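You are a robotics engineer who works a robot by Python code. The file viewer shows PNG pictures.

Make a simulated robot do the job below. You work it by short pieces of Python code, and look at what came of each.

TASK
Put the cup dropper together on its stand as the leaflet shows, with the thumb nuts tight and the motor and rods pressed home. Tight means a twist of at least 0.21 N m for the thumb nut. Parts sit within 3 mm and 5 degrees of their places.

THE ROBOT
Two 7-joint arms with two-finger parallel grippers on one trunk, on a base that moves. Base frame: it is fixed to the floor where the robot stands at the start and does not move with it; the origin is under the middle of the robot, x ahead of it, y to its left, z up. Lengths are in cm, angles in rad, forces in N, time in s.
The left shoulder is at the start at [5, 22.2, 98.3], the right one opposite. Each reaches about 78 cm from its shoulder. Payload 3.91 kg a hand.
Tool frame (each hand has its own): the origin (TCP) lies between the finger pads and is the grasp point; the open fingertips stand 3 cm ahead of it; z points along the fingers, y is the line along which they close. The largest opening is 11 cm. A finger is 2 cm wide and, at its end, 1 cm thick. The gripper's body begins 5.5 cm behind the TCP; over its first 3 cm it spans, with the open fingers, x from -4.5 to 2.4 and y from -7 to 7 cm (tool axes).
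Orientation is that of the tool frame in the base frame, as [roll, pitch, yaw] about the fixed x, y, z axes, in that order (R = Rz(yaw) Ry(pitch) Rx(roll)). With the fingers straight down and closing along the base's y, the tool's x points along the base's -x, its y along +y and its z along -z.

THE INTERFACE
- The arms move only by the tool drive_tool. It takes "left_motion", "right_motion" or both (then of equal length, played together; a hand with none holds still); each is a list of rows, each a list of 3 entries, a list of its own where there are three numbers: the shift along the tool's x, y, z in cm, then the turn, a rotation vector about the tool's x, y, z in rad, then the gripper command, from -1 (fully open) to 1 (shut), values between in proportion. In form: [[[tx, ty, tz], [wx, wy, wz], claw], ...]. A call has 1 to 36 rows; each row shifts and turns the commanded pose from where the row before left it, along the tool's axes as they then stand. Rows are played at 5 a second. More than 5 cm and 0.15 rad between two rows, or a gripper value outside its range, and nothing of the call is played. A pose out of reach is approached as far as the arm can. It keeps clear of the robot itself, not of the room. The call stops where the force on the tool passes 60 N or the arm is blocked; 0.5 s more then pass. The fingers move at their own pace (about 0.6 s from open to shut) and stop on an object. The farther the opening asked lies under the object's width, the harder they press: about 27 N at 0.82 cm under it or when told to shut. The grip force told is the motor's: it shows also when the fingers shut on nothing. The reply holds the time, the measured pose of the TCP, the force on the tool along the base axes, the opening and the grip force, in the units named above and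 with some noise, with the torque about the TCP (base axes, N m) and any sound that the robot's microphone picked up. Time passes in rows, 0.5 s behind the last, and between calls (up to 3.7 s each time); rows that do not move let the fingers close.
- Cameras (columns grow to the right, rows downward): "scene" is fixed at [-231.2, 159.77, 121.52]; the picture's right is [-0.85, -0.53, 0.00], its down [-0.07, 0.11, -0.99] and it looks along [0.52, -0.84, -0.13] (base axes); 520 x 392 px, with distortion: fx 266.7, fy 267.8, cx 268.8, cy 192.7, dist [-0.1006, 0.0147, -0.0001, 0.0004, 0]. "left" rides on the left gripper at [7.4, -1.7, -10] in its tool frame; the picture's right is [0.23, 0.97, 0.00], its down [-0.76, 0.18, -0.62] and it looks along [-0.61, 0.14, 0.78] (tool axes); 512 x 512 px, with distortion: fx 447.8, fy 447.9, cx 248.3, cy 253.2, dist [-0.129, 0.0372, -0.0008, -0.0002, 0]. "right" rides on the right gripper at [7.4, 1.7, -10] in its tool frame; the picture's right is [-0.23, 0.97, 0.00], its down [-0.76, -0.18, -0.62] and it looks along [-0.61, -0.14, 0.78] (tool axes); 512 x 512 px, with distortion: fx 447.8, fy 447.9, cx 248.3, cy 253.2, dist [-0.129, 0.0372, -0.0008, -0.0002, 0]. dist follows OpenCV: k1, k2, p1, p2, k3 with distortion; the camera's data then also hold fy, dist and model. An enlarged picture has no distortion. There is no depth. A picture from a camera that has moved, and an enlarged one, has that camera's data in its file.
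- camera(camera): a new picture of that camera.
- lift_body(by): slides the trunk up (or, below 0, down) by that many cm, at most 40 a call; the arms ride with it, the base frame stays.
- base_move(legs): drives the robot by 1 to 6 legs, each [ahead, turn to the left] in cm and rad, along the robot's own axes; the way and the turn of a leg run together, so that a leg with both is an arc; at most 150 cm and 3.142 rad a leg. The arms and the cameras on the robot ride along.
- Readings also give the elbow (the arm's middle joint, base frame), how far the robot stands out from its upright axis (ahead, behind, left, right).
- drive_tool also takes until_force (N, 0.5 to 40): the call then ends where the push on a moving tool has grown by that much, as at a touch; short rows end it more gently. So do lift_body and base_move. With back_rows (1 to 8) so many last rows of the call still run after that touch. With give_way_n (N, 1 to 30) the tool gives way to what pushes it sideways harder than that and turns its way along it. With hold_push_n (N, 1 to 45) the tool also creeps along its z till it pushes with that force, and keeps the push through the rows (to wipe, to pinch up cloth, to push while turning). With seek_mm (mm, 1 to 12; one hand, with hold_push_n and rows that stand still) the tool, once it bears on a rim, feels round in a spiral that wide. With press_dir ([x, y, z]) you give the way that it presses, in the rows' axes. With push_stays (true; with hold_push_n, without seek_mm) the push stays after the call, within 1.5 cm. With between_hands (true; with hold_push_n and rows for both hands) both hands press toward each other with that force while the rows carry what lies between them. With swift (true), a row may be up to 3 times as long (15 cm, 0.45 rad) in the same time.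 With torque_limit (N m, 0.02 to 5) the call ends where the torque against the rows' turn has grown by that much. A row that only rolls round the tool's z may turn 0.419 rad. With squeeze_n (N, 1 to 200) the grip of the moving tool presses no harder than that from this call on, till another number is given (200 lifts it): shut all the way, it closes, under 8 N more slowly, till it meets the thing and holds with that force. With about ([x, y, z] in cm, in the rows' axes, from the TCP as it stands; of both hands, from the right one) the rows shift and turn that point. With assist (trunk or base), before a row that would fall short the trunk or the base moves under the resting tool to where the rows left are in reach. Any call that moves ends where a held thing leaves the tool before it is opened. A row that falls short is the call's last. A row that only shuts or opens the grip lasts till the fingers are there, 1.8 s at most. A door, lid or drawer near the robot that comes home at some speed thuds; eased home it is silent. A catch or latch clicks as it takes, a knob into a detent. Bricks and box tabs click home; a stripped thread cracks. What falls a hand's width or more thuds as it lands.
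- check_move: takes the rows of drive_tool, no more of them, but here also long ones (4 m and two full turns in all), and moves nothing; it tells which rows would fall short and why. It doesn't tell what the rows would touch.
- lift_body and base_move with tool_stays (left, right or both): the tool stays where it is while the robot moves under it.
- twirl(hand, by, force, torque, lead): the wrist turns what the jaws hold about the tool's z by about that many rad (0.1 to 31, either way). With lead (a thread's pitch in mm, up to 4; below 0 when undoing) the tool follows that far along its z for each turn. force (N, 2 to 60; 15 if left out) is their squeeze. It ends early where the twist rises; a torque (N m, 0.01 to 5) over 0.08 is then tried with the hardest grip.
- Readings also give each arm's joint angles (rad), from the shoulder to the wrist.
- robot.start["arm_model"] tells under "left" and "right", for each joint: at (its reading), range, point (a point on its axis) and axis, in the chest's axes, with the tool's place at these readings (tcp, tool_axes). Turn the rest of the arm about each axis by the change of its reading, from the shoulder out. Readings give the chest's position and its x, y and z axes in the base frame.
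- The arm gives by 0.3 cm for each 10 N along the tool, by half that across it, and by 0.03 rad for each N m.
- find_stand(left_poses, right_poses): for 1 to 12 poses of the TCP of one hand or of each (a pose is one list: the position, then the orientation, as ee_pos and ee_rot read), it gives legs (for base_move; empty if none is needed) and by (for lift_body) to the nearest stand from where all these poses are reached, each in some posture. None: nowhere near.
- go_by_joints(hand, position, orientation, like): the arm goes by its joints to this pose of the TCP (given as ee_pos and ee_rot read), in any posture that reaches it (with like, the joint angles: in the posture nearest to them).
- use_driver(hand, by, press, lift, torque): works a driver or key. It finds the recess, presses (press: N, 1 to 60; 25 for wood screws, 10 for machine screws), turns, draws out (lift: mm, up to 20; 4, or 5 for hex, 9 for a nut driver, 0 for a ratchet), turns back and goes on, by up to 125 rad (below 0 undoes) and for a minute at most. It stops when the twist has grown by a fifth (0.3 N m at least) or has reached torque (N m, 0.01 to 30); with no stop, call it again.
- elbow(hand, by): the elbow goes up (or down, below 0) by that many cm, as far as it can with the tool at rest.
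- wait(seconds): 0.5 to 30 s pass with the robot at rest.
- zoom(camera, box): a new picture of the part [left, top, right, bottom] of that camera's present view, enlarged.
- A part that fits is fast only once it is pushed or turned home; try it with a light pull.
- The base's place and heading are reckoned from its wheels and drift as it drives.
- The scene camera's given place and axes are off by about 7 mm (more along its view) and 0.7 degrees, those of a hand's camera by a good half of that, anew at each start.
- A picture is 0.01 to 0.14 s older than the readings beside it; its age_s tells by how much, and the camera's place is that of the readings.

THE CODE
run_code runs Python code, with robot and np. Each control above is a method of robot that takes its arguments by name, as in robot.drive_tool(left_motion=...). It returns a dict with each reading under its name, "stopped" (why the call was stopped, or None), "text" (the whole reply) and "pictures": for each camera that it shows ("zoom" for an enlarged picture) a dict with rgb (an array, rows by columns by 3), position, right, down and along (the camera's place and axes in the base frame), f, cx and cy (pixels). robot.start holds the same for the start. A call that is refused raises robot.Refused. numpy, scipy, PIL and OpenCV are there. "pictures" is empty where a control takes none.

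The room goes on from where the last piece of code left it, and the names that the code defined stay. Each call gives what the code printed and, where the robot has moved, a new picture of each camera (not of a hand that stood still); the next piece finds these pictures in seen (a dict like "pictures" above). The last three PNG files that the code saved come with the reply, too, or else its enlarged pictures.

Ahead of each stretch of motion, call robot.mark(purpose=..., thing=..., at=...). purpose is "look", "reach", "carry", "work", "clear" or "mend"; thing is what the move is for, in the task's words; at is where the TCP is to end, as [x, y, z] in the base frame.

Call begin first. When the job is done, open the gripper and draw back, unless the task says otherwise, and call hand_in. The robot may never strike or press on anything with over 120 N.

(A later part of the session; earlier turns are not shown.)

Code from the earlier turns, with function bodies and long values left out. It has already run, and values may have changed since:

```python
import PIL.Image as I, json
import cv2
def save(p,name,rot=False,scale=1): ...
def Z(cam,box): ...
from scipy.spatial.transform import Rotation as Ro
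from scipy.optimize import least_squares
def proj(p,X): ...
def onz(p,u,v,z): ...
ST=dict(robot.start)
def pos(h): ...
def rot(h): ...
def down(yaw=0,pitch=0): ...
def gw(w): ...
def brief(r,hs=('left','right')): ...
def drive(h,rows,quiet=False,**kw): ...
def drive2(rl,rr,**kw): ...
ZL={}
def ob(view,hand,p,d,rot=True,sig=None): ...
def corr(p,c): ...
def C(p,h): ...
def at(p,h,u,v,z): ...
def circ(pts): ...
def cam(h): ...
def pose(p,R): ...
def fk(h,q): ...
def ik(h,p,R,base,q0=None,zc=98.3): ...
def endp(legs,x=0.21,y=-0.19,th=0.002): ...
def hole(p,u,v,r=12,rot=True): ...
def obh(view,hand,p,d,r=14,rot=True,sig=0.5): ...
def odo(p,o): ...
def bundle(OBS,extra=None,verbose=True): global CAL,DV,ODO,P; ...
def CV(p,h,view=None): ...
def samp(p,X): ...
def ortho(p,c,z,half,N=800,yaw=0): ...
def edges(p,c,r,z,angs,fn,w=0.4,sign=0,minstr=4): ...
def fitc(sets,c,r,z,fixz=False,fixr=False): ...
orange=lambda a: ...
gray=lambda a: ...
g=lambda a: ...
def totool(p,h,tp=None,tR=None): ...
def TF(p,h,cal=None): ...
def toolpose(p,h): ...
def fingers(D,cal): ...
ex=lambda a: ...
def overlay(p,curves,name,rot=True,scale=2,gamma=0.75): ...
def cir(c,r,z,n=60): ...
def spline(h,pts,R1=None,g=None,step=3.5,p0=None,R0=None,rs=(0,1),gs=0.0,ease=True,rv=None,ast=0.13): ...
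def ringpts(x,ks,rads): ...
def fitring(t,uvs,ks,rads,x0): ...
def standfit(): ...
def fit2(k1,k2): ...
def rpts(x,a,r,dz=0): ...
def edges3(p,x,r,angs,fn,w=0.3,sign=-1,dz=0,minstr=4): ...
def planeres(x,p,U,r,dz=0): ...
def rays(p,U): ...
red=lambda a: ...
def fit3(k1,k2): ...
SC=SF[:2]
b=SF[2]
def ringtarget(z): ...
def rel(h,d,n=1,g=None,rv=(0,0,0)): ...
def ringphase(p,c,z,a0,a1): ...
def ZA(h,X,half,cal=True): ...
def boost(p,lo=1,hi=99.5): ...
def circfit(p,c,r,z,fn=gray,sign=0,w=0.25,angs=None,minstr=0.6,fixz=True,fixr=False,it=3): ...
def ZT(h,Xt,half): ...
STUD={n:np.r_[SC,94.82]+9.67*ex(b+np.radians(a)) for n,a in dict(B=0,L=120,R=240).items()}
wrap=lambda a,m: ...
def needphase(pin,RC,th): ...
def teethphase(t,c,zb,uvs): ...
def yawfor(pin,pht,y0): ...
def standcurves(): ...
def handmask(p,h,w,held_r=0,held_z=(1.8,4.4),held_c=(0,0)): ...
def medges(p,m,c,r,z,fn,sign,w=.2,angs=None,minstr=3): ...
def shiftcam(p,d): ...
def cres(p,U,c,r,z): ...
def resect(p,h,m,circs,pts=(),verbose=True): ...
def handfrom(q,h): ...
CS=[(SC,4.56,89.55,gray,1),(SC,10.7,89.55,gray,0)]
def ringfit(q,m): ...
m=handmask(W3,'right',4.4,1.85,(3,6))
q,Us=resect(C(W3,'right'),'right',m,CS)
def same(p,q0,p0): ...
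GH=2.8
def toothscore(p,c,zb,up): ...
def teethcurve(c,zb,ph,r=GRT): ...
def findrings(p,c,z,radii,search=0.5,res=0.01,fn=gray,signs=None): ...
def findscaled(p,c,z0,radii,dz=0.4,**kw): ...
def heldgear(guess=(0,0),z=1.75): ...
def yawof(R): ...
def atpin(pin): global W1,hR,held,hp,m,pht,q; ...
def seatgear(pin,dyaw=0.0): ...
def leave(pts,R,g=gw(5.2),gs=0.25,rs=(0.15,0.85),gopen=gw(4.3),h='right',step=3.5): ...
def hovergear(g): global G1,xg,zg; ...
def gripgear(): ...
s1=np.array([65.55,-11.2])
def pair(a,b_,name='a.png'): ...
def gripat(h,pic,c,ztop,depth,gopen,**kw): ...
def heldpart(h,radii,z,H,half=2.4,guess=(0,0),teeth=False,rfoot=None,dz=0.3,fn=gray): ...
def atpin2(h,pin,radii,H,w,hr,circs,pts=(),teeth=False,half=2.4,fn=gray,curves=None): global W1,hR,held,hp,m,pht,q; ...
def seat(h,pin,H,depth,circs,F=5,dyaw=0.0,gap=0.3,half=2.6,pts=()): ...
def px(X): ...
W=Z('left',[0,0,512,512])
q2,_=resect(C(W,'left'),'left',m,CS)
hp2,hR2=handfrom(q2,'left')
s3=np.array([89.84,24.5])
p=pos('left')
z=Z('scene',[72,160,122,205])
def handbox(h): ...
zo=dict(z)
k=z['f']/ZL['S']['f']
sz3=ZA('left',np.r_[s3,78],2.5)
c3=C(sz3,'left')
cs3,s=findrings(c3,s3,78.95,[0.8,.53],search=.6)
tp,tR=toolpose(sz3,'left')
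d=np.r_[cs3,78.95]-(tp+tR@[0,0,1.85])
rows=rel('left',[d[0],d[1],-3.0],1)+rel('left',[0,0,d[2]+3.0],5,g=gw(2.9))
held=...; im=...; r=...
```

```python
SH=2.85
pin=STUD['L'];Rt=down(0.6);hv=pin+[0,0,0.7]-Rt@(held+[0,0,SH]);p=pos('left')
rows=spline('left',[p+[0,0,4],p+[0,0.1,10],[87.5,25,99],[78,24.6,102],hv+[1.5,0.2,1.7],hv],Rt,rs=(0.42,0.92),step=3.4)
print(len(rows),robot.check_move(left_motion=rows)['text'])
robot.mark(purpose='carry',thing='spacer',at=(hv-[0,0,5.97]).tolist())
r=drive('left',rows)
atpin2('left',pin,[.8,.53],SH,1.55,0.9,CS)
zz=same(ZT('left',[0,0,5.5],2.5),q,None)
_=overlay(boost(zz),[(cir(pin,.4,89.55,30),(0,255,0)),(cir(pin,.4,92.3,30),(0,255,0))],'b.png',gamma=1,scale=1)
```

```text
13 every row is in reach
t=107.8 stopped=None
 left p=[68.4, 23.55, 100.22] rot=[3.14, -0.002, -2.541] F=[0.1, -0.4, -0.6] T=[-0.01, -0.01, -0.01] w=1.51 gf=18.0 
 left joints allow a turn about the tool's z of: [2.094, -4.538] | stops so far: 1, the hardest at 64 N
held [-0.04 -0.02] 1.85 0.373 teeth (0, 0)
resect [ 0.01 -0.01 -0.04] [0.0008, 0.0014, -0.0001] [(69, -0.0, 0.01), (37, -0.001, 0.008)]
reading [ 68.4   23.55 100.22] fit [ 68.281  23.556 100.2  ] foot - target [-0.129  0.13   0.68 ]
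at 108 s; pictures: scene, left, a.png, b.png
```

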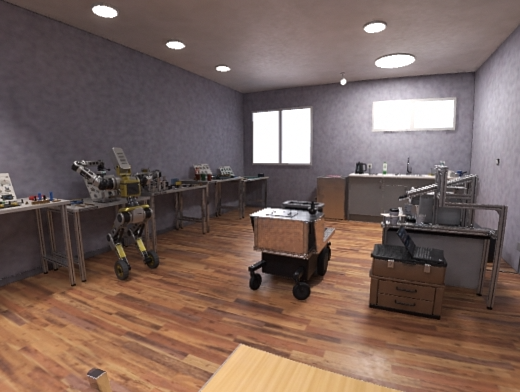

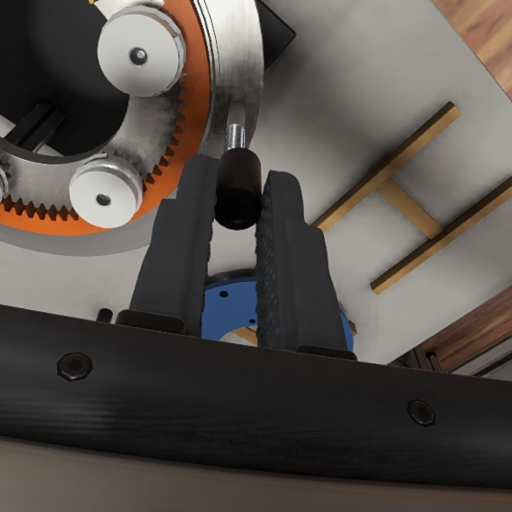

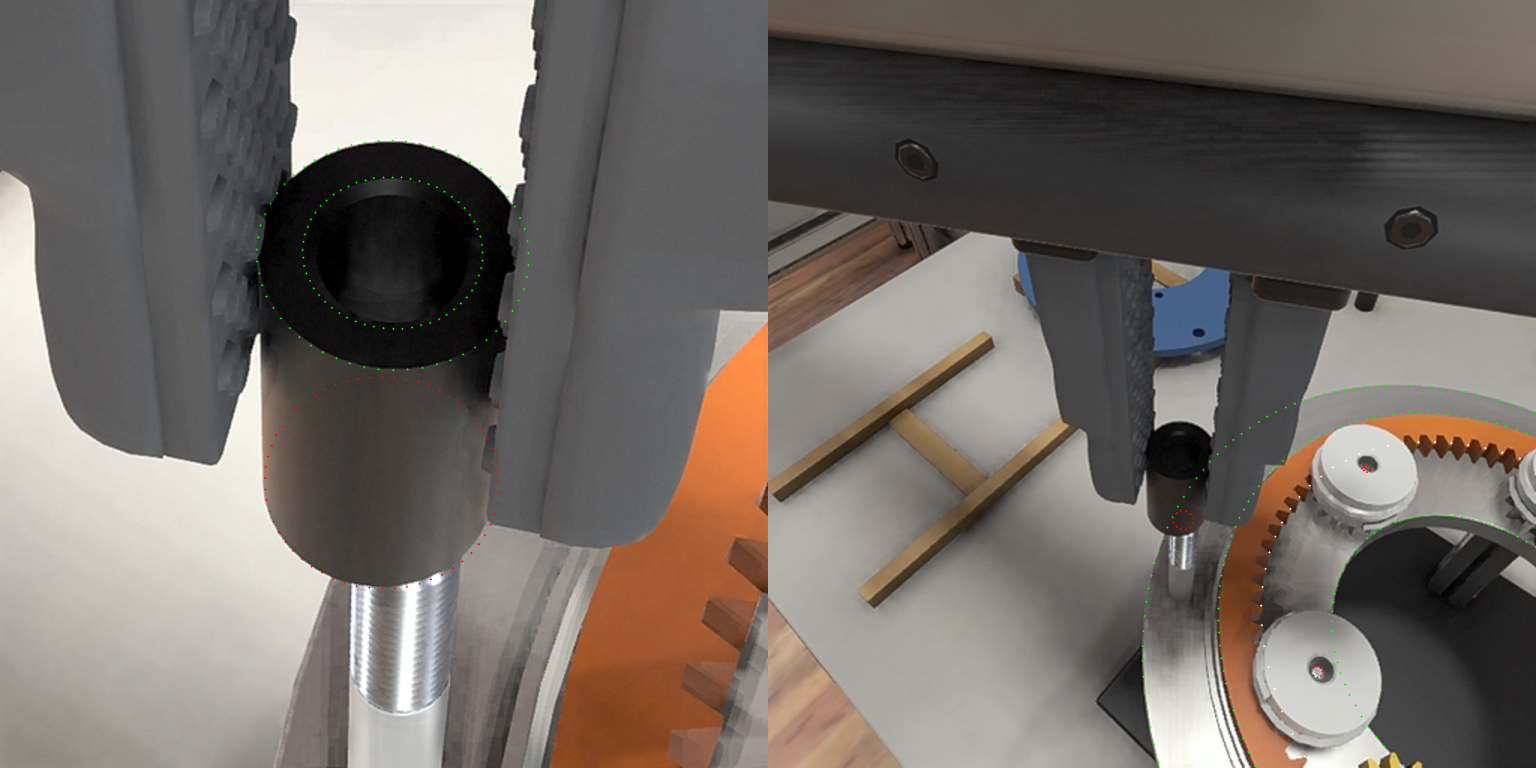

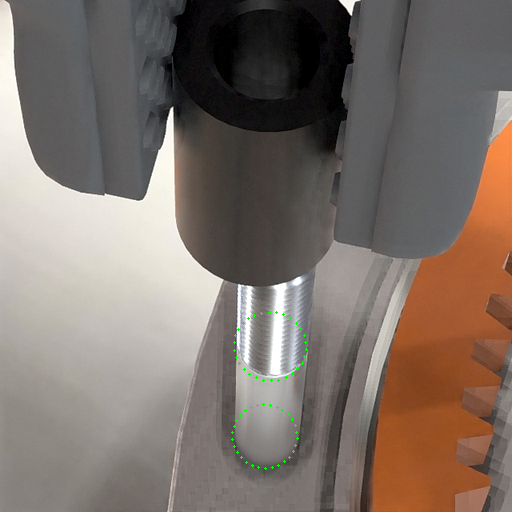

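```python
zf=seat('left',pin,SH,5.27,CS,F=8)
s2=np.array([98.55,33.45])
def hoverspacer(h,c):
    global szp,csp
    szp=ZA(h,np.r_[c,78],2.5);cc=C(szp,h);csp,s=findrings(cc,c,78.95,[0.8,.53],search=.6);print('spacer',csp,s,toolpose(szp,h)[0])
    overlay(boost(cc),[(cir(csp,.8,78.95),(0,255,0)),(cir(csp,.8,76.1),(255,0,0))],'a.png',gamma=1,scale=1)
if zf<89.8:
    p=pos('left')
    robot.mark(purpose='reach',thing='spacer',at=[98.55,33.45,80.8])
    leave([p+[0,0,3.2],p+[1,1.2,5.3],[82,30,99],[95,33,94],np.r_[s2,87.5],np.r_[s2,83.5]],down(0.2),h='left',gopen=gw(2.4),g=gw(3.3),gs=.3,rs=(.2,.85),step=3.7)
    hoverspacer('left',s2)
```

```text
t=111.5 stopped=stopped in row 15 (left hand): the force on the tool changed by as much as was asked; the commanded pose now lies on the row's line, as far along as the tool got
 left p=[68.41, 23.42, 94.33] rot=[-3.141, -0.002, -2.541] F=[-0.8, -0.3, 0.6] T=[0.02, -0.01, 0.0] w=1.5 gf=17.9 
 left joints allow a turn about the tool's z of: [2.094, -4.538] | stops so far: 1, the hardest at 64 N | stopped in row 15 (left hand): the force on the tool changed by as much as was asked; the commanded pose now lies on the row's line, as far along as the tool got
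resect [0.08 0.06 0.06] [0.0022, -0.0006, 0.0003] [(60, 0.0, 0.008), (18, -0.001, 0.01)]
foot [68.487 23.408 89.605] target [68.435 23.426 89.55 ]
t=115.4 stopped=None
 left p=[98.73, 33.47, 83.24] rot=[3.139, 0.0, -2.938] F=[-0.3, 0.2, 0.1] T=[-0.04, 0.03, 0.01] w=3.26 gf=0.0 
 left joints allow a turn about the tool's z of: [0.524, -5.585] | stops so far: 1, the hardest at 64 N
spacer [98.72 33.63] 0.578 [98.746 33.486 83.443]
at 115 s; pictures: scene, left, b.png, a.png
```

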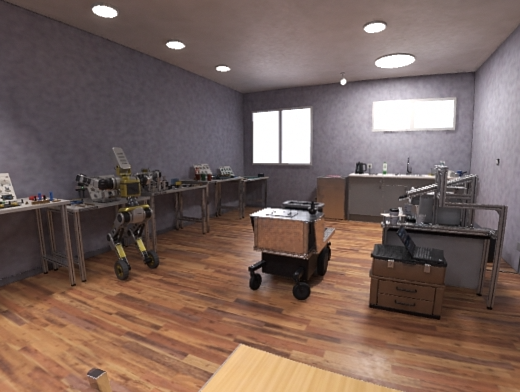

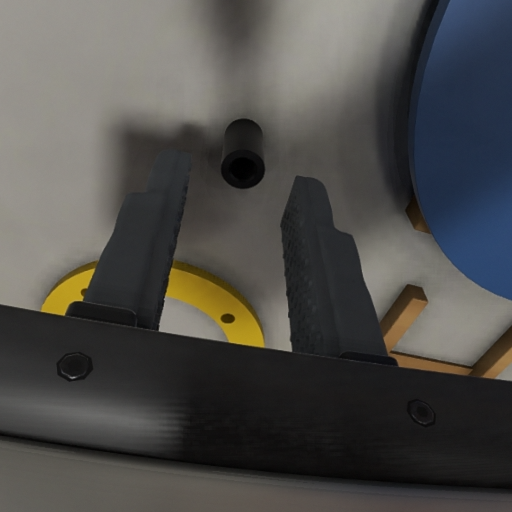

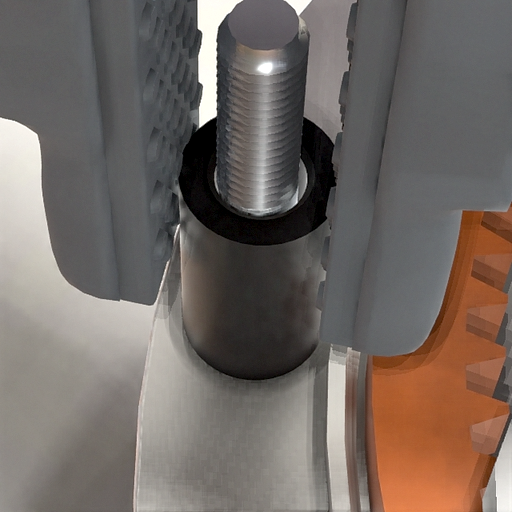

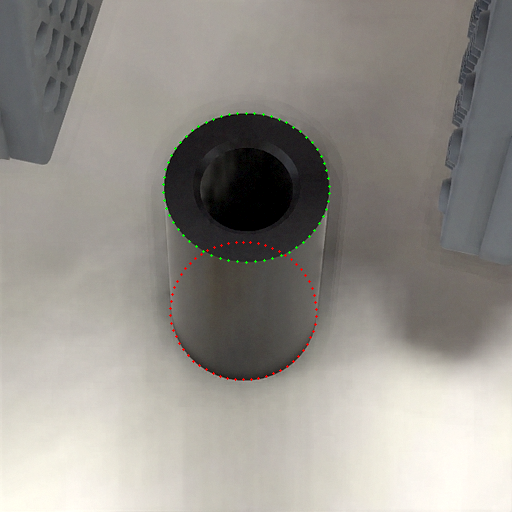

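```python
gripat('left',szp,csp,78.95,1.15,2.8);assert 1.3<ST['left_gripper_width']<1.8
held,_,im=heldpart('left',[.8,.53],1.85,SH,dz=0)
pin=STUD['B'];Rt=down(b);hv=pin+[0,0,0.7]-Rt@(held+[0,0,SH]);p=pos('left')
rows=spline('left',[p+[0,0,3],[97,31.5,92],[91,24.5,100.3],hv+[1.2,1.2,1.6],hv],Rt,rs=(0.3,0.9),step=3.5)
print(len(rows),robot.check_move(left_motion=rows)['text'])
robot.mark(purpose='carry',thing='spacer',at=(hv-[0,0,5.97]).tolist())
r=drive('left',rows)
atpin2('left',pin,[.8,.53],SH,1.55,0.9,CS)
zz=same(ZT('left',[0,0,5.5],2.5),q,None)
_=overlay(boost(zz),[(cir(pin,.4,89.55,30),(0,255,0)),(cir(pin,.4,92.35,30),(0,255,0))],'b.png',gamma=1,scale=1)
```

```text
t=117.1 stopped=None
 left p=[98.5, 33.52, 80.92] rot=[3.139, 0.0, -2.94] F=[-0.2, -0.3, 1.1] T=[-0.03, 0.01, 0.01] w=1.49 gf=18.1 
 left joints allow a turn about the tool's z of: [0.524, -5.585] | stops so far: 1, the hardest at 64 N
held [0.13 0.  ] 1.85 0.288 teeth (0, 0)
12 every row is in reach
t=120.0 stopped=None
 left p=[83.95, 16.96, 100.16] rot=[3.141, 0.002, -3.019] F=[0.4, -0.2, -0.3] T=[0.04, -0.02, 0.02] w=1.48 gf=17.2 
 left joints allow a turn about the tool's z of: [1.047, -5.411] | stops so far: 1, the hardest at 64 N
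held [ 0.13 -0.04] 1.85 0.309 teeth (0, 0)
resect [-0.07 -0.02  0.06] [-0.0001, 0.0006, 0.0] [(5, 0.008, 0.008), (64, 0.002, 0.009)]
reading [ 83.95  16.96 100.16] fit [ 83.838  16.938 100.286] foot - target [-0.129  0.023  0.766]
at 120 s; pictures: scene, left, a.png, b.png
```

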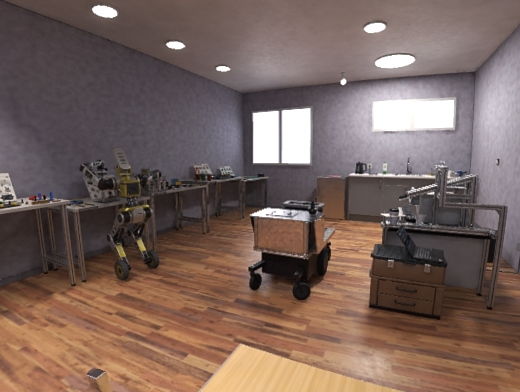

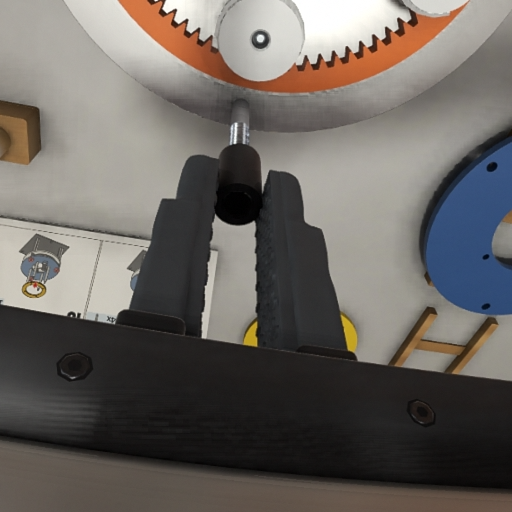

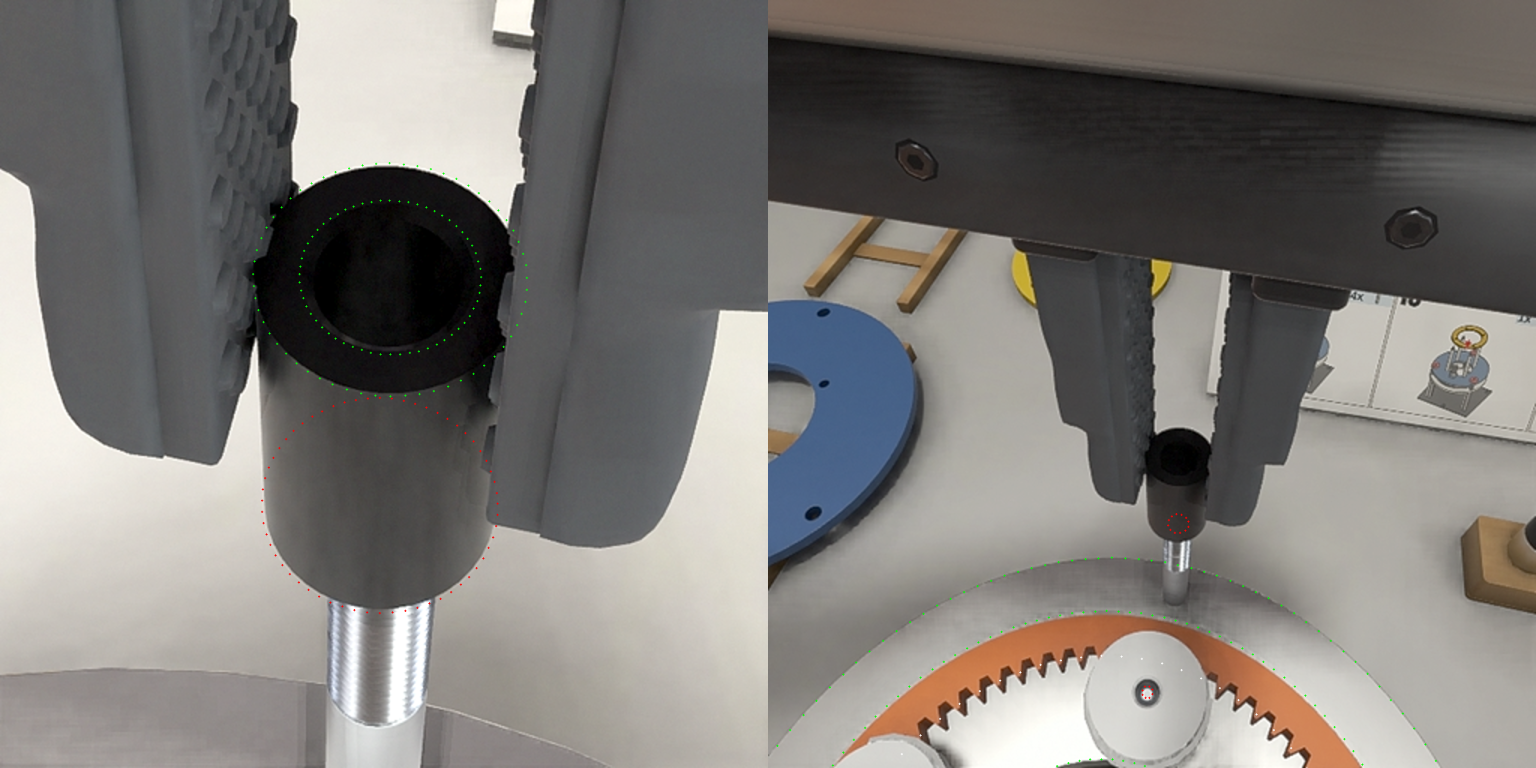

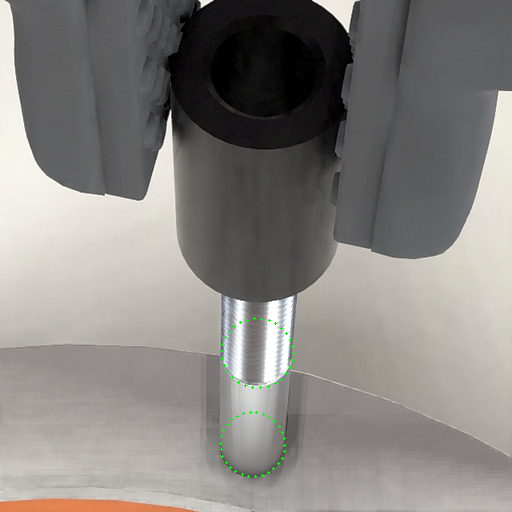

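```python
held,_,im=heldpart('left',[.8,.53],1.95,SH,dz=0.3,guess=held[:2])
zf=seat('left',pin,SH,5.27,CS,F=8)
BC=np.array([89.0,47.65])
if zf<89.8:
    p=pos('left');yb=b+0.314;gpb=np.r_[BC,80.3]+7.6*ex(yb+np.pi/2)
    robot.mark(purpose='reach',thing='blue plate',at=gpb.tolist())
    leave([p+[0,0,3.2],p+[0,1.5,5.3],[83.3,33,99.5],[82.5,50,98]],down(b+0.1),h='left',gopen=gw(2.4),g=gw(9.0),gs=.3,rs=(.2,.95),step=3.8)
    VLb=Z('left',[0,0,330,330]);save(VLb,'a.png',True,2)
```

```text
held [-0.116  0.022] 2.25 0.375 teeth (0, 0)
t=123.3 stopped=None
 left p=[83.86, 16.88, 94.47] rot=[-3.141, 0.002, -3.019] F=[-0.6, -0.1, 6.6] T=[0.03, 0.03, 0.0] w=1.48 gf=17.4 
 left joints allow a turn about the tool's z of: [1.047, -5.236] | stops so far: 1, the hardest at 64 N
resect [-0.07 -0.02 -0.01] [0.0025, -0.0007, 0.0] [(33, 0.005, 0.006), (38, -0.001, 0.008)]
foot [83.986 16.912 89.394] target [83.843 16.859 89.55 ]
t=127.0 stopped=None
 left p=[82.74, 50.06, 97.74] rot=[-3.14, -0.002, -2.928] F=[-0.2, 0.3, -0.2] T=[0.01, 0.03, -0.02] w=9.03 gf=0.1 
 left joints allow a turn about the tool's z of: [0.524, -5.585] | stops so far: 1, the hardest at 64 N
at 127 s; pictures: scene, left, b.png, a.png
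```

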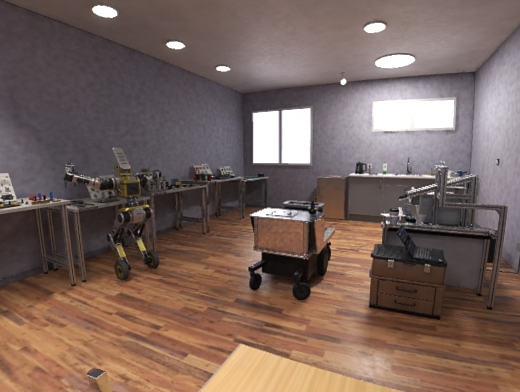

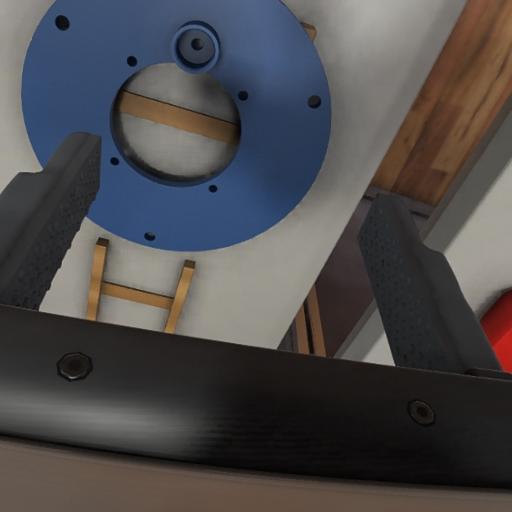

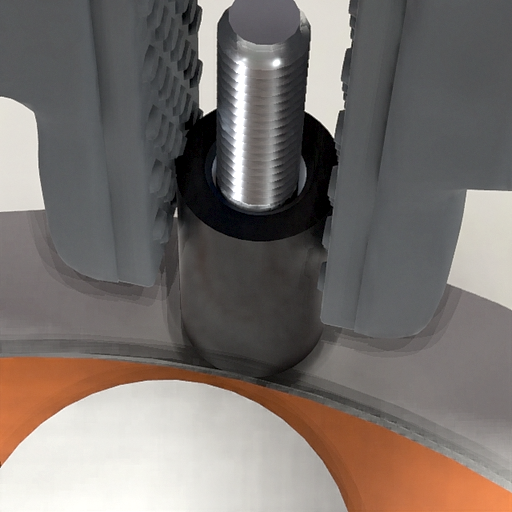

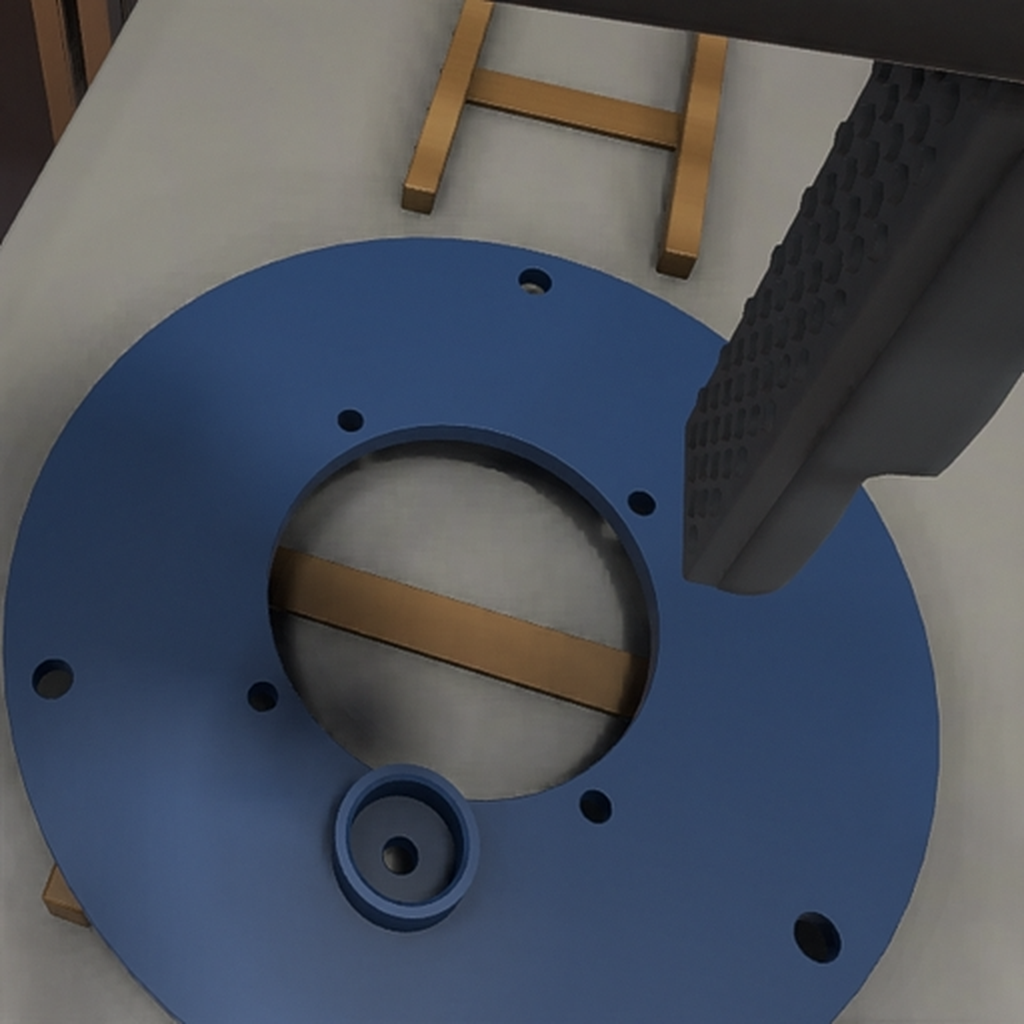

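```python
hoverspacer('right',s1)
robot.mark(purpose='reach',thing='spacer',at=[float(csp[0]),float(csp[1]),80.8])
gripat('right',szp,csp,78.95,1.15,2.8);assert 1.3<ST['right_gripper_width']<1.8
held,_,im=heldpart('right',[.79,.52],1.85,SH,dz=0)
pin=STUD['R'];Rt=down(b+0.2);hv=pin+[0,0,0.7]-Rt@(held+[0,0,SH]);p=pos('right')
rows=spline('right',[p+[0,0,3],[66.5,-9.5,92],[68.5,-2,100.3],hv+[-0.3,-1.7,1.6],hv],Rt,rs=(0.3,0.9),step=3.5)
print(len(rows),robot.check_move(right_motion=rows)['text'])
robot.mark(purpose='carry',thing='spacer',at=(hv-[0,0,5.97]).tolist())
r=drive('right',rows)
atpin2('right',pin,[.79,.52],SH,1.55,0.9,CS)
zz=same(ZT('right',[0,0,5.5],2.5),q,None)
_=overlay(boost(zz),[(cir(pin,.4,89.55,30),(0,255,0)),(cir(pin,.4,92.35,30),(0,255,0))],'b.png',gamma=1,scale=1)
```

```text
spacer [ 65.53 -11.2 ] 0.587 [ 65.599 -11.375  83.605]
t=129.0 stopped=None
 right p=[65.55, -11.09, 80.78] rot=[-3.141, 0.004, -3.119] F=[-0.1, 0.0, -0.2] T=[0.03, 0.0, 0.01] w=1.5 gf=17.2 
 right joints allow a turn about the tool's z of: [4.887, -1.047] | stops so far: 1, the hardest at 64 N
held [0.08 0.02] 1.85 0.341 teeth (0, 0)
11 every row is in reach
t=131.5 stopped=None
 right p=[70.52, 6.8, 100.2] rot=[-3.139, -0.001, -2.821] F=[0.3, 0.5, -0.7] T=[-0.01, 0.01, -0.03] w=1.5 gf=17.4 
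 right joints allow a turn about the tool's z of: [5.585, -1.047] | stops so far: 1, the hardest at 64 N
held [0.08 0.01] 1.85 0.323 teeth (0, 0)
resect [ 0.03  0.04 -0.04] [0.001, -0.0021, 0.0] [(106, 0.004, 0.015), (29, -0.006, 0.02)]
reading [ 70.52   6.8  100.2 ] fit [ 70.645   6.846 100.203] foot - target [0.115 0.032 0.683]
at 132 s; pictures: scene, right, a.png, b.png
```

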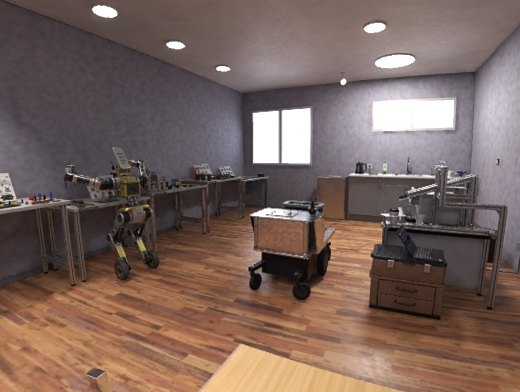

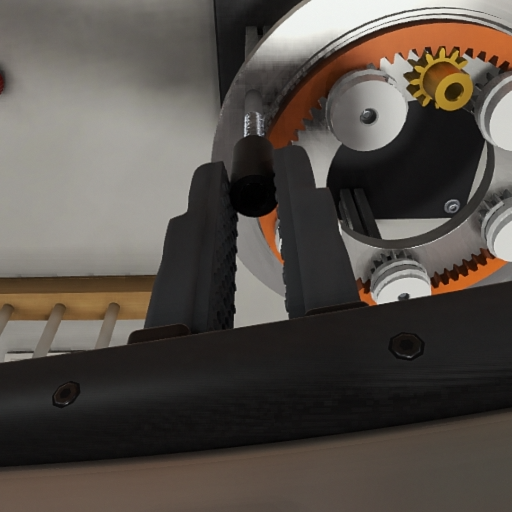

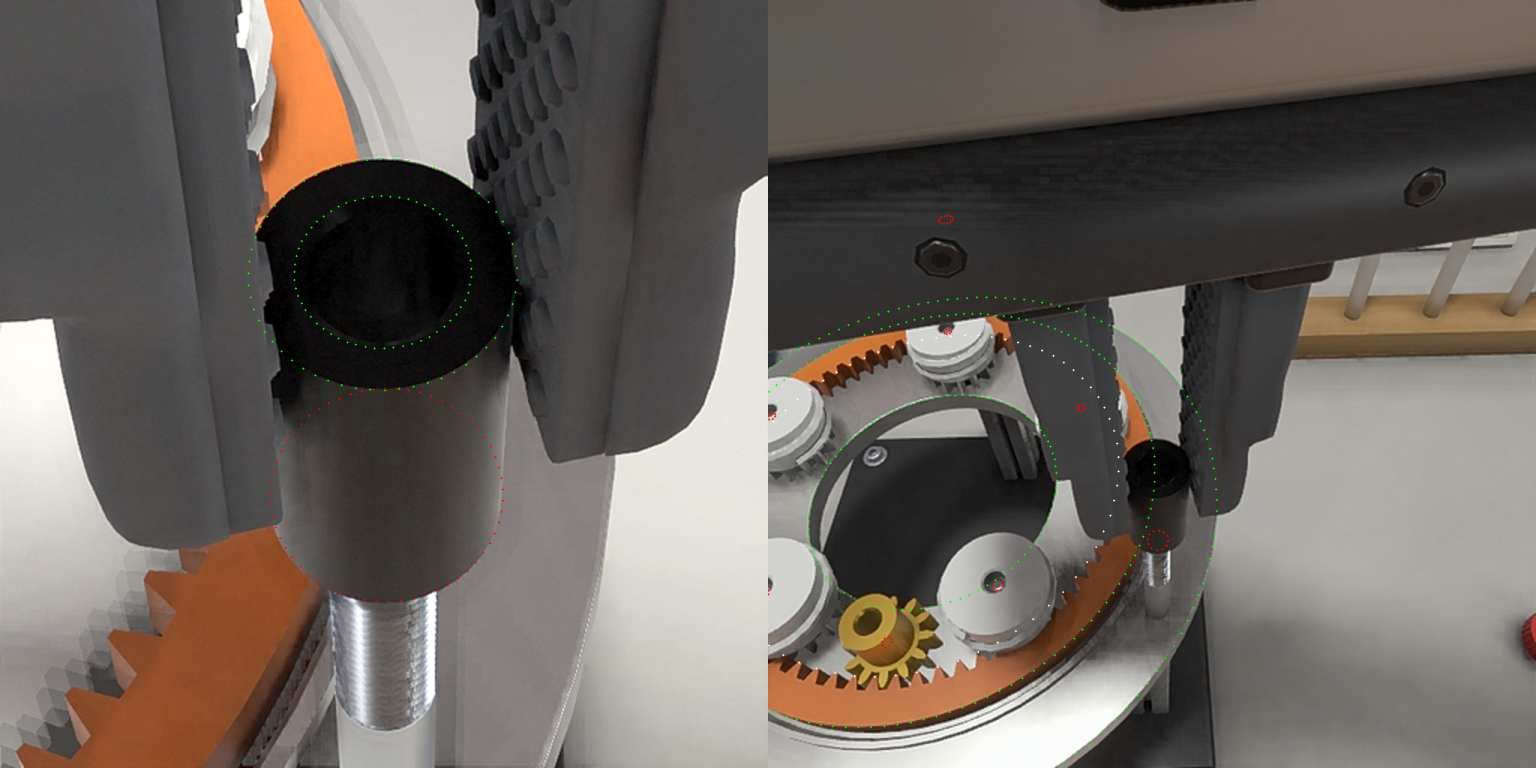

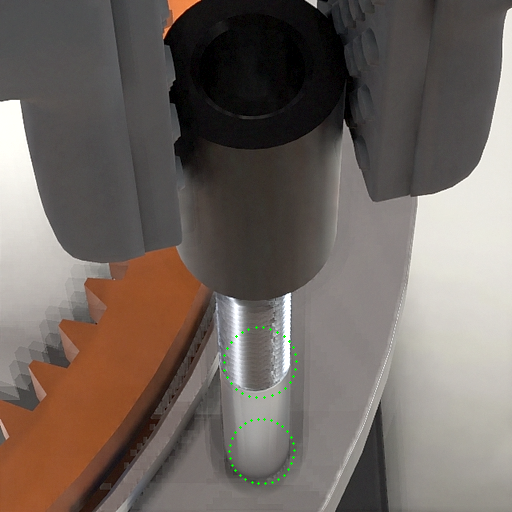

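```python
zf=seat('right',pin+[0.04,0.05,0],SH,5.27,CS,F=8)
if zf<89.8:
    p=pos('right')
    robot.mark(purpose='clear',thing='spacer',at=[67.5,-0.5,106])
    leave([p+[0,0,3.2],p+[-0.3,-0.8,6.3],[67.5,-0.5,106]],down(b+0.55),gopen=gw(2.4),g=-1.0,gs=.5,rs=(.3,1),step=3.3)
    VR=Z('right',[245,70,512,337]);save(VR,'a.png',True,2)
blue=lambda a:a[...,2]-a[...,0]
pb=C(VLb,'left')
HB={n:hole(VLb,*uv,r=r_) for n,uv,r_ in [('bL',(53,678),17),('bR',(817,937),19),('bB',(535,281),13),('sBL',(350,420),11),('sBR',(641,503),11),('sFR',(595,806),13),('sFL',(262,696),12)]}
for z in(78.3,78.5):
    X={n:onz(pb,*uv,z) for n,uv in HB.items()}
    print(z,circ([X[n] for n in('bL','bR','bB')]),circ([X[n] for n in X if n[0]=='s']))
    c=circ([X[n] for n in X if n[0]=='s'])[0];print({n:round(np.degrees(np.arctan2(X[n][1]-c[1],X[n][0]-c[0])),1) for n in X})
    print('outer',circfit(pb,c,10.7,z,fn=blue,sign=-1,w=.3,angs=np.radians(np.r_[-5:120:3,270:305:3]),minstr=3),'inner',circfit(pb,c,4.6,z,fn=blue,sign=1,w=.3,angs=np.radians(np.r_[110:160:3,205:260:3]),minstr=3))
```

```text
t=135.4 stopped=stopped in row 15 (right hand): the force on the tool changed by as much as was asked; the commanded pose now lies on the row's line, as far along as the tool got
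 right p=[70.44, 6.83, 94.18] rot=[-3.14, 0.005, -2.82] F=[1.0, 0.7, 0.1] T=[0.01, -0.02, 0.02] w=1.5 gf=17.3 
 right joints allow a turn about the tool's z of: [5.76, -1.222] | stops so far: 1, the hardest at 64 N | stopped in row 15 (right hand): the force on the tool changed by as much as was asked; the commanded pose now lies on the row's line, as far along as the tool got
resect [ 0.16  0.17 -0.53] [0.0, 0.0004, 0.0] [(15, -0.009, 0.023), (19, 0.005, 0.008)]
foot [70.456  6.945 89.13 ] target [70.491  6.849 89.55 ]
t=137.7 stopped=None
 right p=[67.56, -0.62, 106.06] rot=[3.134, -0.007, -2.47] F=[-0.6, 0.8, -0.7] T=[0.0, 0.01, 0.03] w=11.0 gf=0.0 
 right joints allow a turn about the tool's z of: [5.76, -0.698] | stops so far: 1, the hardest at 64 N
78.3 (array([89.025, 47.685]), np.float64(9.677608926414953), np.float64(1.0985198087724904e-12)) (array([89.029, 47.679]), np.float64(5.283335821603176), np.float64(0.0007129404278685144))
{'bL': np.float64(127.0), 'bR': np.float64(-113.1), 'bB': np.float64(6.9), 'sBL': np.float64(52.0), 'sBR': np.float64(-38.1), 'sFR': np.float64(-128.1), 'sFL': np.float64(141.9)}
outer (array([89.023, 47.69 , 10.748, 78.3  ]), np.float64(0.013), 52) inner (array([89.016, 47.677,  4.579, 78.3  ]), np.float64(0.012), 36)
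78.5 (array([88.934, 47.682]), np.float64(9.611662922497647), np.float64(1.0621435537355715e-12)) (array([88.937, 47.676]), np.float64(5.247333655422394), np.float64(0.0007080822472346924))
{'bL': np.float64(127.0), 'bR': np.float64(-113.1), 'bB': np.float64(6.9), 'sBL': np.float64(52.0), 'sBR': np.float64(-38.1), 'sFR': np.float64(-128.1), 'sFL': np.float64(141.9)}
outer (array([88.919, 47.686, 10.677, 78.5  ]), np.float64(0.01), 52) inner (array([88.914, 47.673,  4.541, 78.5  ]), np.float64(0.011), 36)
at 138 s; pictures: scene, right, b.png, a.png
```

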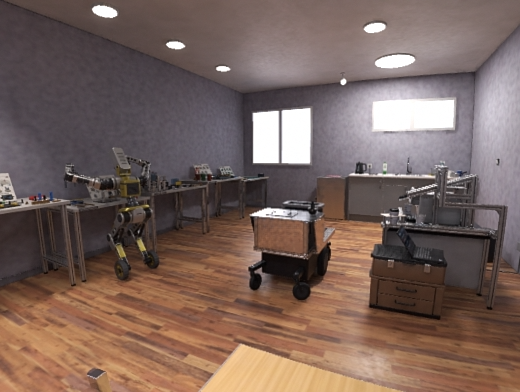

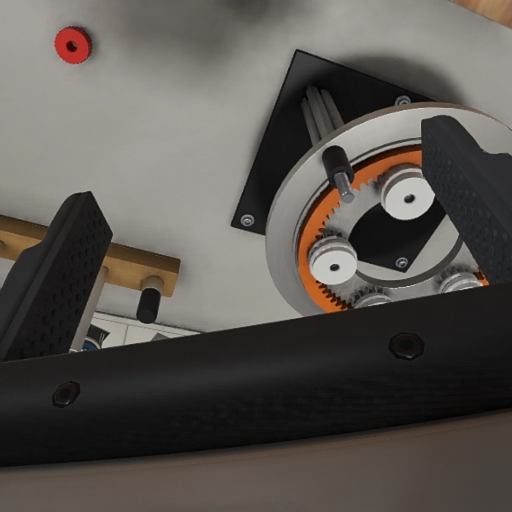

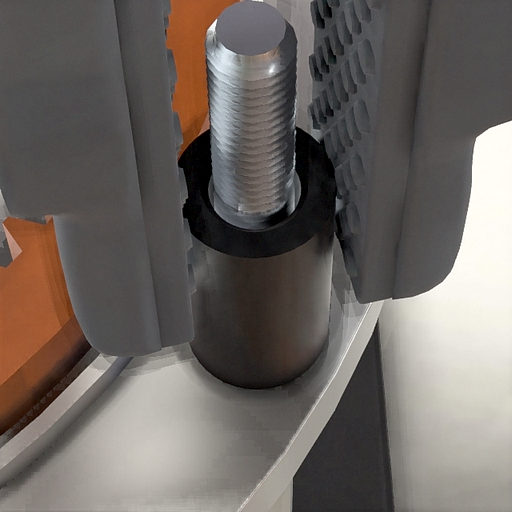

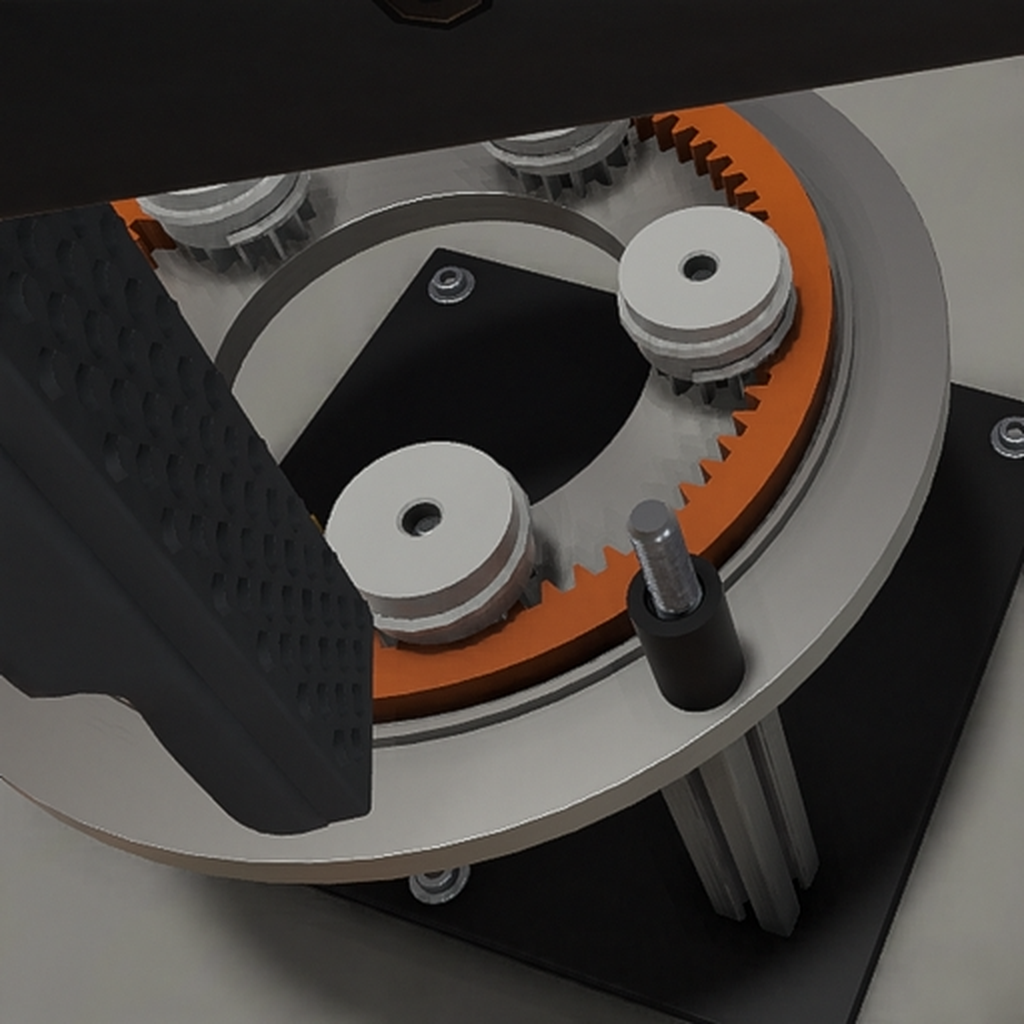

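```python
BC=np.array([89.025,47.683])
for nm,c,r_ in(('stud hole',BC+9.68*ex(b+2*np.pi/3)[:2],.5),('rod hole',BC+5.28*ex(b+3*np.pi/4)[:2],.3)):
    print(nm,circfit(pb,c,r_,78.3,fn=lambda a:a[...,2],sign=1,w=.2))
cc=BC+5.98*ex(b+np.pi)[:2]
for z in(79.3,79.5,79.7): print('collar',z,findrings(pb,cc,z,[1.35,1.1],fn=lambda a:a[...,2])[0]-cc,circfit(pb,cc,1.35,z,fn=lambda a:a[...,2],sign=-1,w=.15))
tp,tR=toolpose(VLb,'left');p0=(tp+pos('left'))/2;print(tp,pos('left'))
gpb=np.r_[BC,80.05]+7.61*ex(yb+np.pi/2)+np.r_[(p0-tp)[:2],0]
rows=spline('left',[gpb+[-0.6,-0.6,9],gpb+[0,0,2.6]],down(yb),rs=(0,.6),g=gw(8.2),step=3,p0=p0)
robot.mark(purpose='reach',thing='blue plate',at=gpb.tolist())
r=drive('left',rows)
Vb2=Z('left',[0,0,512,512]);pb2=C(Vb2,'left');print(toolpose(Vb2,'left')[0],gpb)
def bluecurves(x):
    an=np.linspace(0,2*np.pi,150);cv=[(rpts(x,an,10.75),(0,255,0)),(rpts(x,an[::2],4.58),(0,255,0))]
    for a in(0,120,240): cv.append((rpts(x,np.array([x[5]+np.radians(a)]),9.68)+cir((0,0),.5,0,16),(255,0,0)))
    for a in(45,135,225,315): cv.append((rpts(x,np.array([x[5]+np.radians(a)]),5.28)+cir((0,0),.3,0,12),(255,0,0)))
    return cv
_=overlay(pb2,bluecurves(np.r_[BC,78.3,0,0,b]),'a.png')
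```

```text
stud hole (array([83.207, 55.411,  0.463, 78.3  ]), np.float64(0.005), 72)
rod hole (array([84.867, 50.945,  0.34 , 78.3  ]), np.float64(0.005), 72)
collar 79.3 [-0.28  0.05] (array([83.052, 46.989,  1.332, 79.3  ]), np.float64(0.017), 68)
collar 79.5 [-0.32  0.05] (array([83.155, 46.965,  1.46 , 79.5  ]), np.float64(0.007), 72)
collar 79.7 [-0.36  0.02] (array([83.103, 46.967,  1.451, 79.7  ]), np.float64(0.007), 72)
[82.706 50.084 97.657] [82.68 50.03 97.59]
t=139.6 stopped=None
 left p=[85.7, 54.49, 82.6] rot=[-3.141, 0.0, -2.704] F=[0.3, 0.3, 0.0] T=[0.04, 0.01, 0.01] w=8.17 gf=0.0 
 left joints allow a turn about the tool's z of: [0.524, -5.411] | stops so far: 1, the hardest at 64 N
[85.672 54.514 82.697] [85.807 54.558 80.05 ]
at 140 s; pictures: scene, left, a.png
```

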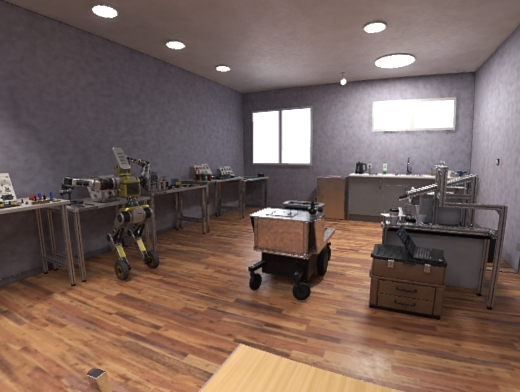

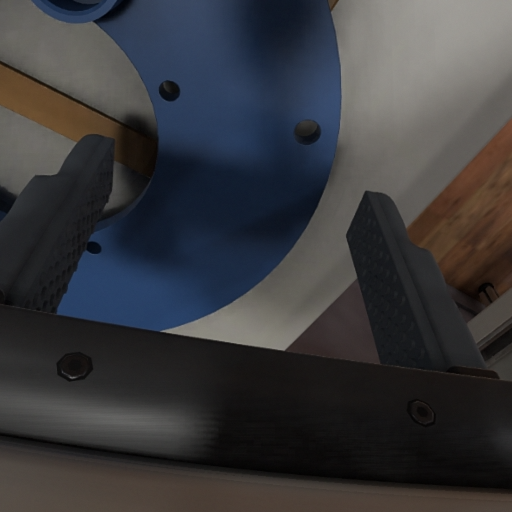

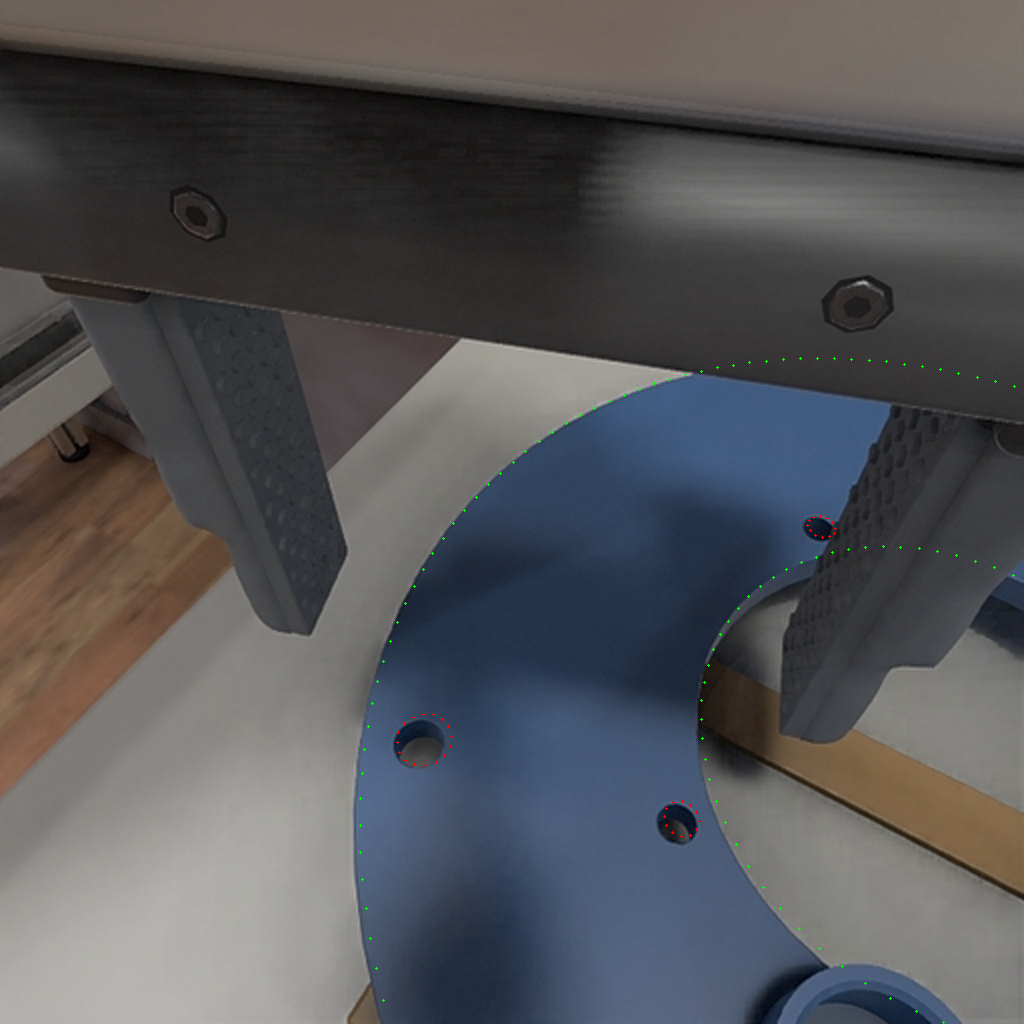

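```python
bl=lambda a:a[...,2]
def holefit(p,x,a,r,rh,w=.2):
    """centre of a hole, in the picture, from its rim"""
    R=Ro.from_rotvec([x[3],x[4],0]).as_matrix();c=rpts(x,np.array([a]),r)[0]
    pl_=dict(p);pl_['position']=R.T@(p['position']-c)
    for k in('right','down','along'): pl_[k]=R.T@p[k]
    cc,s=findrings(pl_,(0,0),0,[rh],search=w,fn=bl,signs=[1]);return proj(pl_,[cc[0],cc[1],0])[0],s
def bluefit(views,x,sgn=1,w=.3,prior=None,verbose=True):
    """views: (picture, mask, holes in degrees, outer angles, inner angles); sgn=-1 in the tool frame (angles run the other way)"""
    x=np.array(x,float);x0=x.copy()
    for it in range(3):
        D=[]
        for p,m_,hs,ao,ai in views:
            def keep(U):
                if len(U)==0: return U
                ii=np.clip(np.round(U).astype(int),0,511);return U[(cv2.dilate(m_,np.ones((9,9),'uint8'))[ii[:,1],ii[:,0]]==0)&(U.min(1)>3)&(U.max(1)<508)]
            Uo=keep(edges3(p,x,10.75,x[5]+sgn*np.radians(ao),blue,w/(1+it),-1,minstr=2));Ui=keep(edges3(p,x,4.58,x[5]+sgn*np.radians(ai),blue,w/(1+it),1,minstr=2))
            H=[(a,9.68 if a%120==0 else 5.28,holefit(p,x,x[5]+sgn*np.radians(a),9.68 if a%120==0 else 5.28,.46 if a%120==0 else .34,w/(1+it))[0]) for a in hs]
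            D.append((p,Uo,Ui,H))
        def f(x):
            o=[]
            for p,Uo,Ui,H in D:
                o+=[planeres(x,p,Uo,10.75)/.02/np.sqrt(max(1,len(Uo)/20)),planeres(x,p,Ui,4.58)/.02/np.sqrt(max(1,len(Ui)/10))]+[(proj(p,rpts(x,np.array([x[5]+sgn*np.radians(a)]),r))[0]-uv)/.4 for a,r,uv in H]
            return np.concatenate(o+[(x-x0)/np.array(prior or [1,1,1,.05,.05,.2])])
        s=least_squares(f,x,loss='soft_l1');x=s.x
    if verbose: print('plate',x.round(4).tolist(),'rms',np.sqrt((s.fun**2).mean()).round(2),[(len(d[1]),len(d[2])) for d in D],'sd',np.sqrt(np.diag(np.linalg.inv(s.jac.T@s.jac))).round(3))
    return x
mb=handmask(Vb2,'left',8.17)
xb=bluefit([(pb2,mb,[120,135],np.arange(50,146,2.),np.arange(112,150,3.))],np.r_[BC,78.3,0,0,b],prior=[1,1,.1,.003,.003,.1])
tp,tR=toolpose(Vb2,'left');d=np.r_[xb[:2],xb[2]+1.75]+7.61*ex(yawof(tR)+np.pi/2)-tp;print(d)
g=gw(7.6)
rows=rel('left',d*[1,1,0.5],1,g=g)+rel('left',d*[0,0,0.35],1,g=g)+rel('left',d*[0,0,0.15],1,g=g)+rel('left',[0,0,0],2,g=1.0)
r=drive('left',rows,squeeze_n=200)
Vb3=Z('left',[0,0,512,512]);mb=handmask(Vb3,'left',6.2)
xt0=bluefit([(TF(Vb3,'left'),mb,[120,135],np.arange(50,146,2.),np.arange(112,150,3.))],[0,-7.61,1.75,0,0,np.pi+0.314],sgn=-1)
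```

```text
plate [88.8941, 47.6997, 78.295, 0.0003, -0.0001, 0.1199] rms 0.51 [(39, 13)] sd [0.016 0.013 0.029 0.003 0.003 0.002]
[-0.004  0.078 -2.652]
t=141.2 stopped=None
 left p=[85.89, 54.52, 80.02] rot=[3.141, -0.001, -2.706] F=[0.5, 0.2, -0.3] T=[0.04, -0.01, 0.02] w=6.23 gf=27.5 
 left joints allow a turn about the tool's z of: [0.524, -5.411] | stops so far: 1, the hardest at 64 N
plate [0.024, -7.6452, 1.7057, 0.0051, -0.0035, 3.4589] rms 0.55 [(21, 5)] sd [0.031 0.01  0.094 0.01  0.009 0.004]
at 141 s; pictures: scene, left, 326_zoom.png
```

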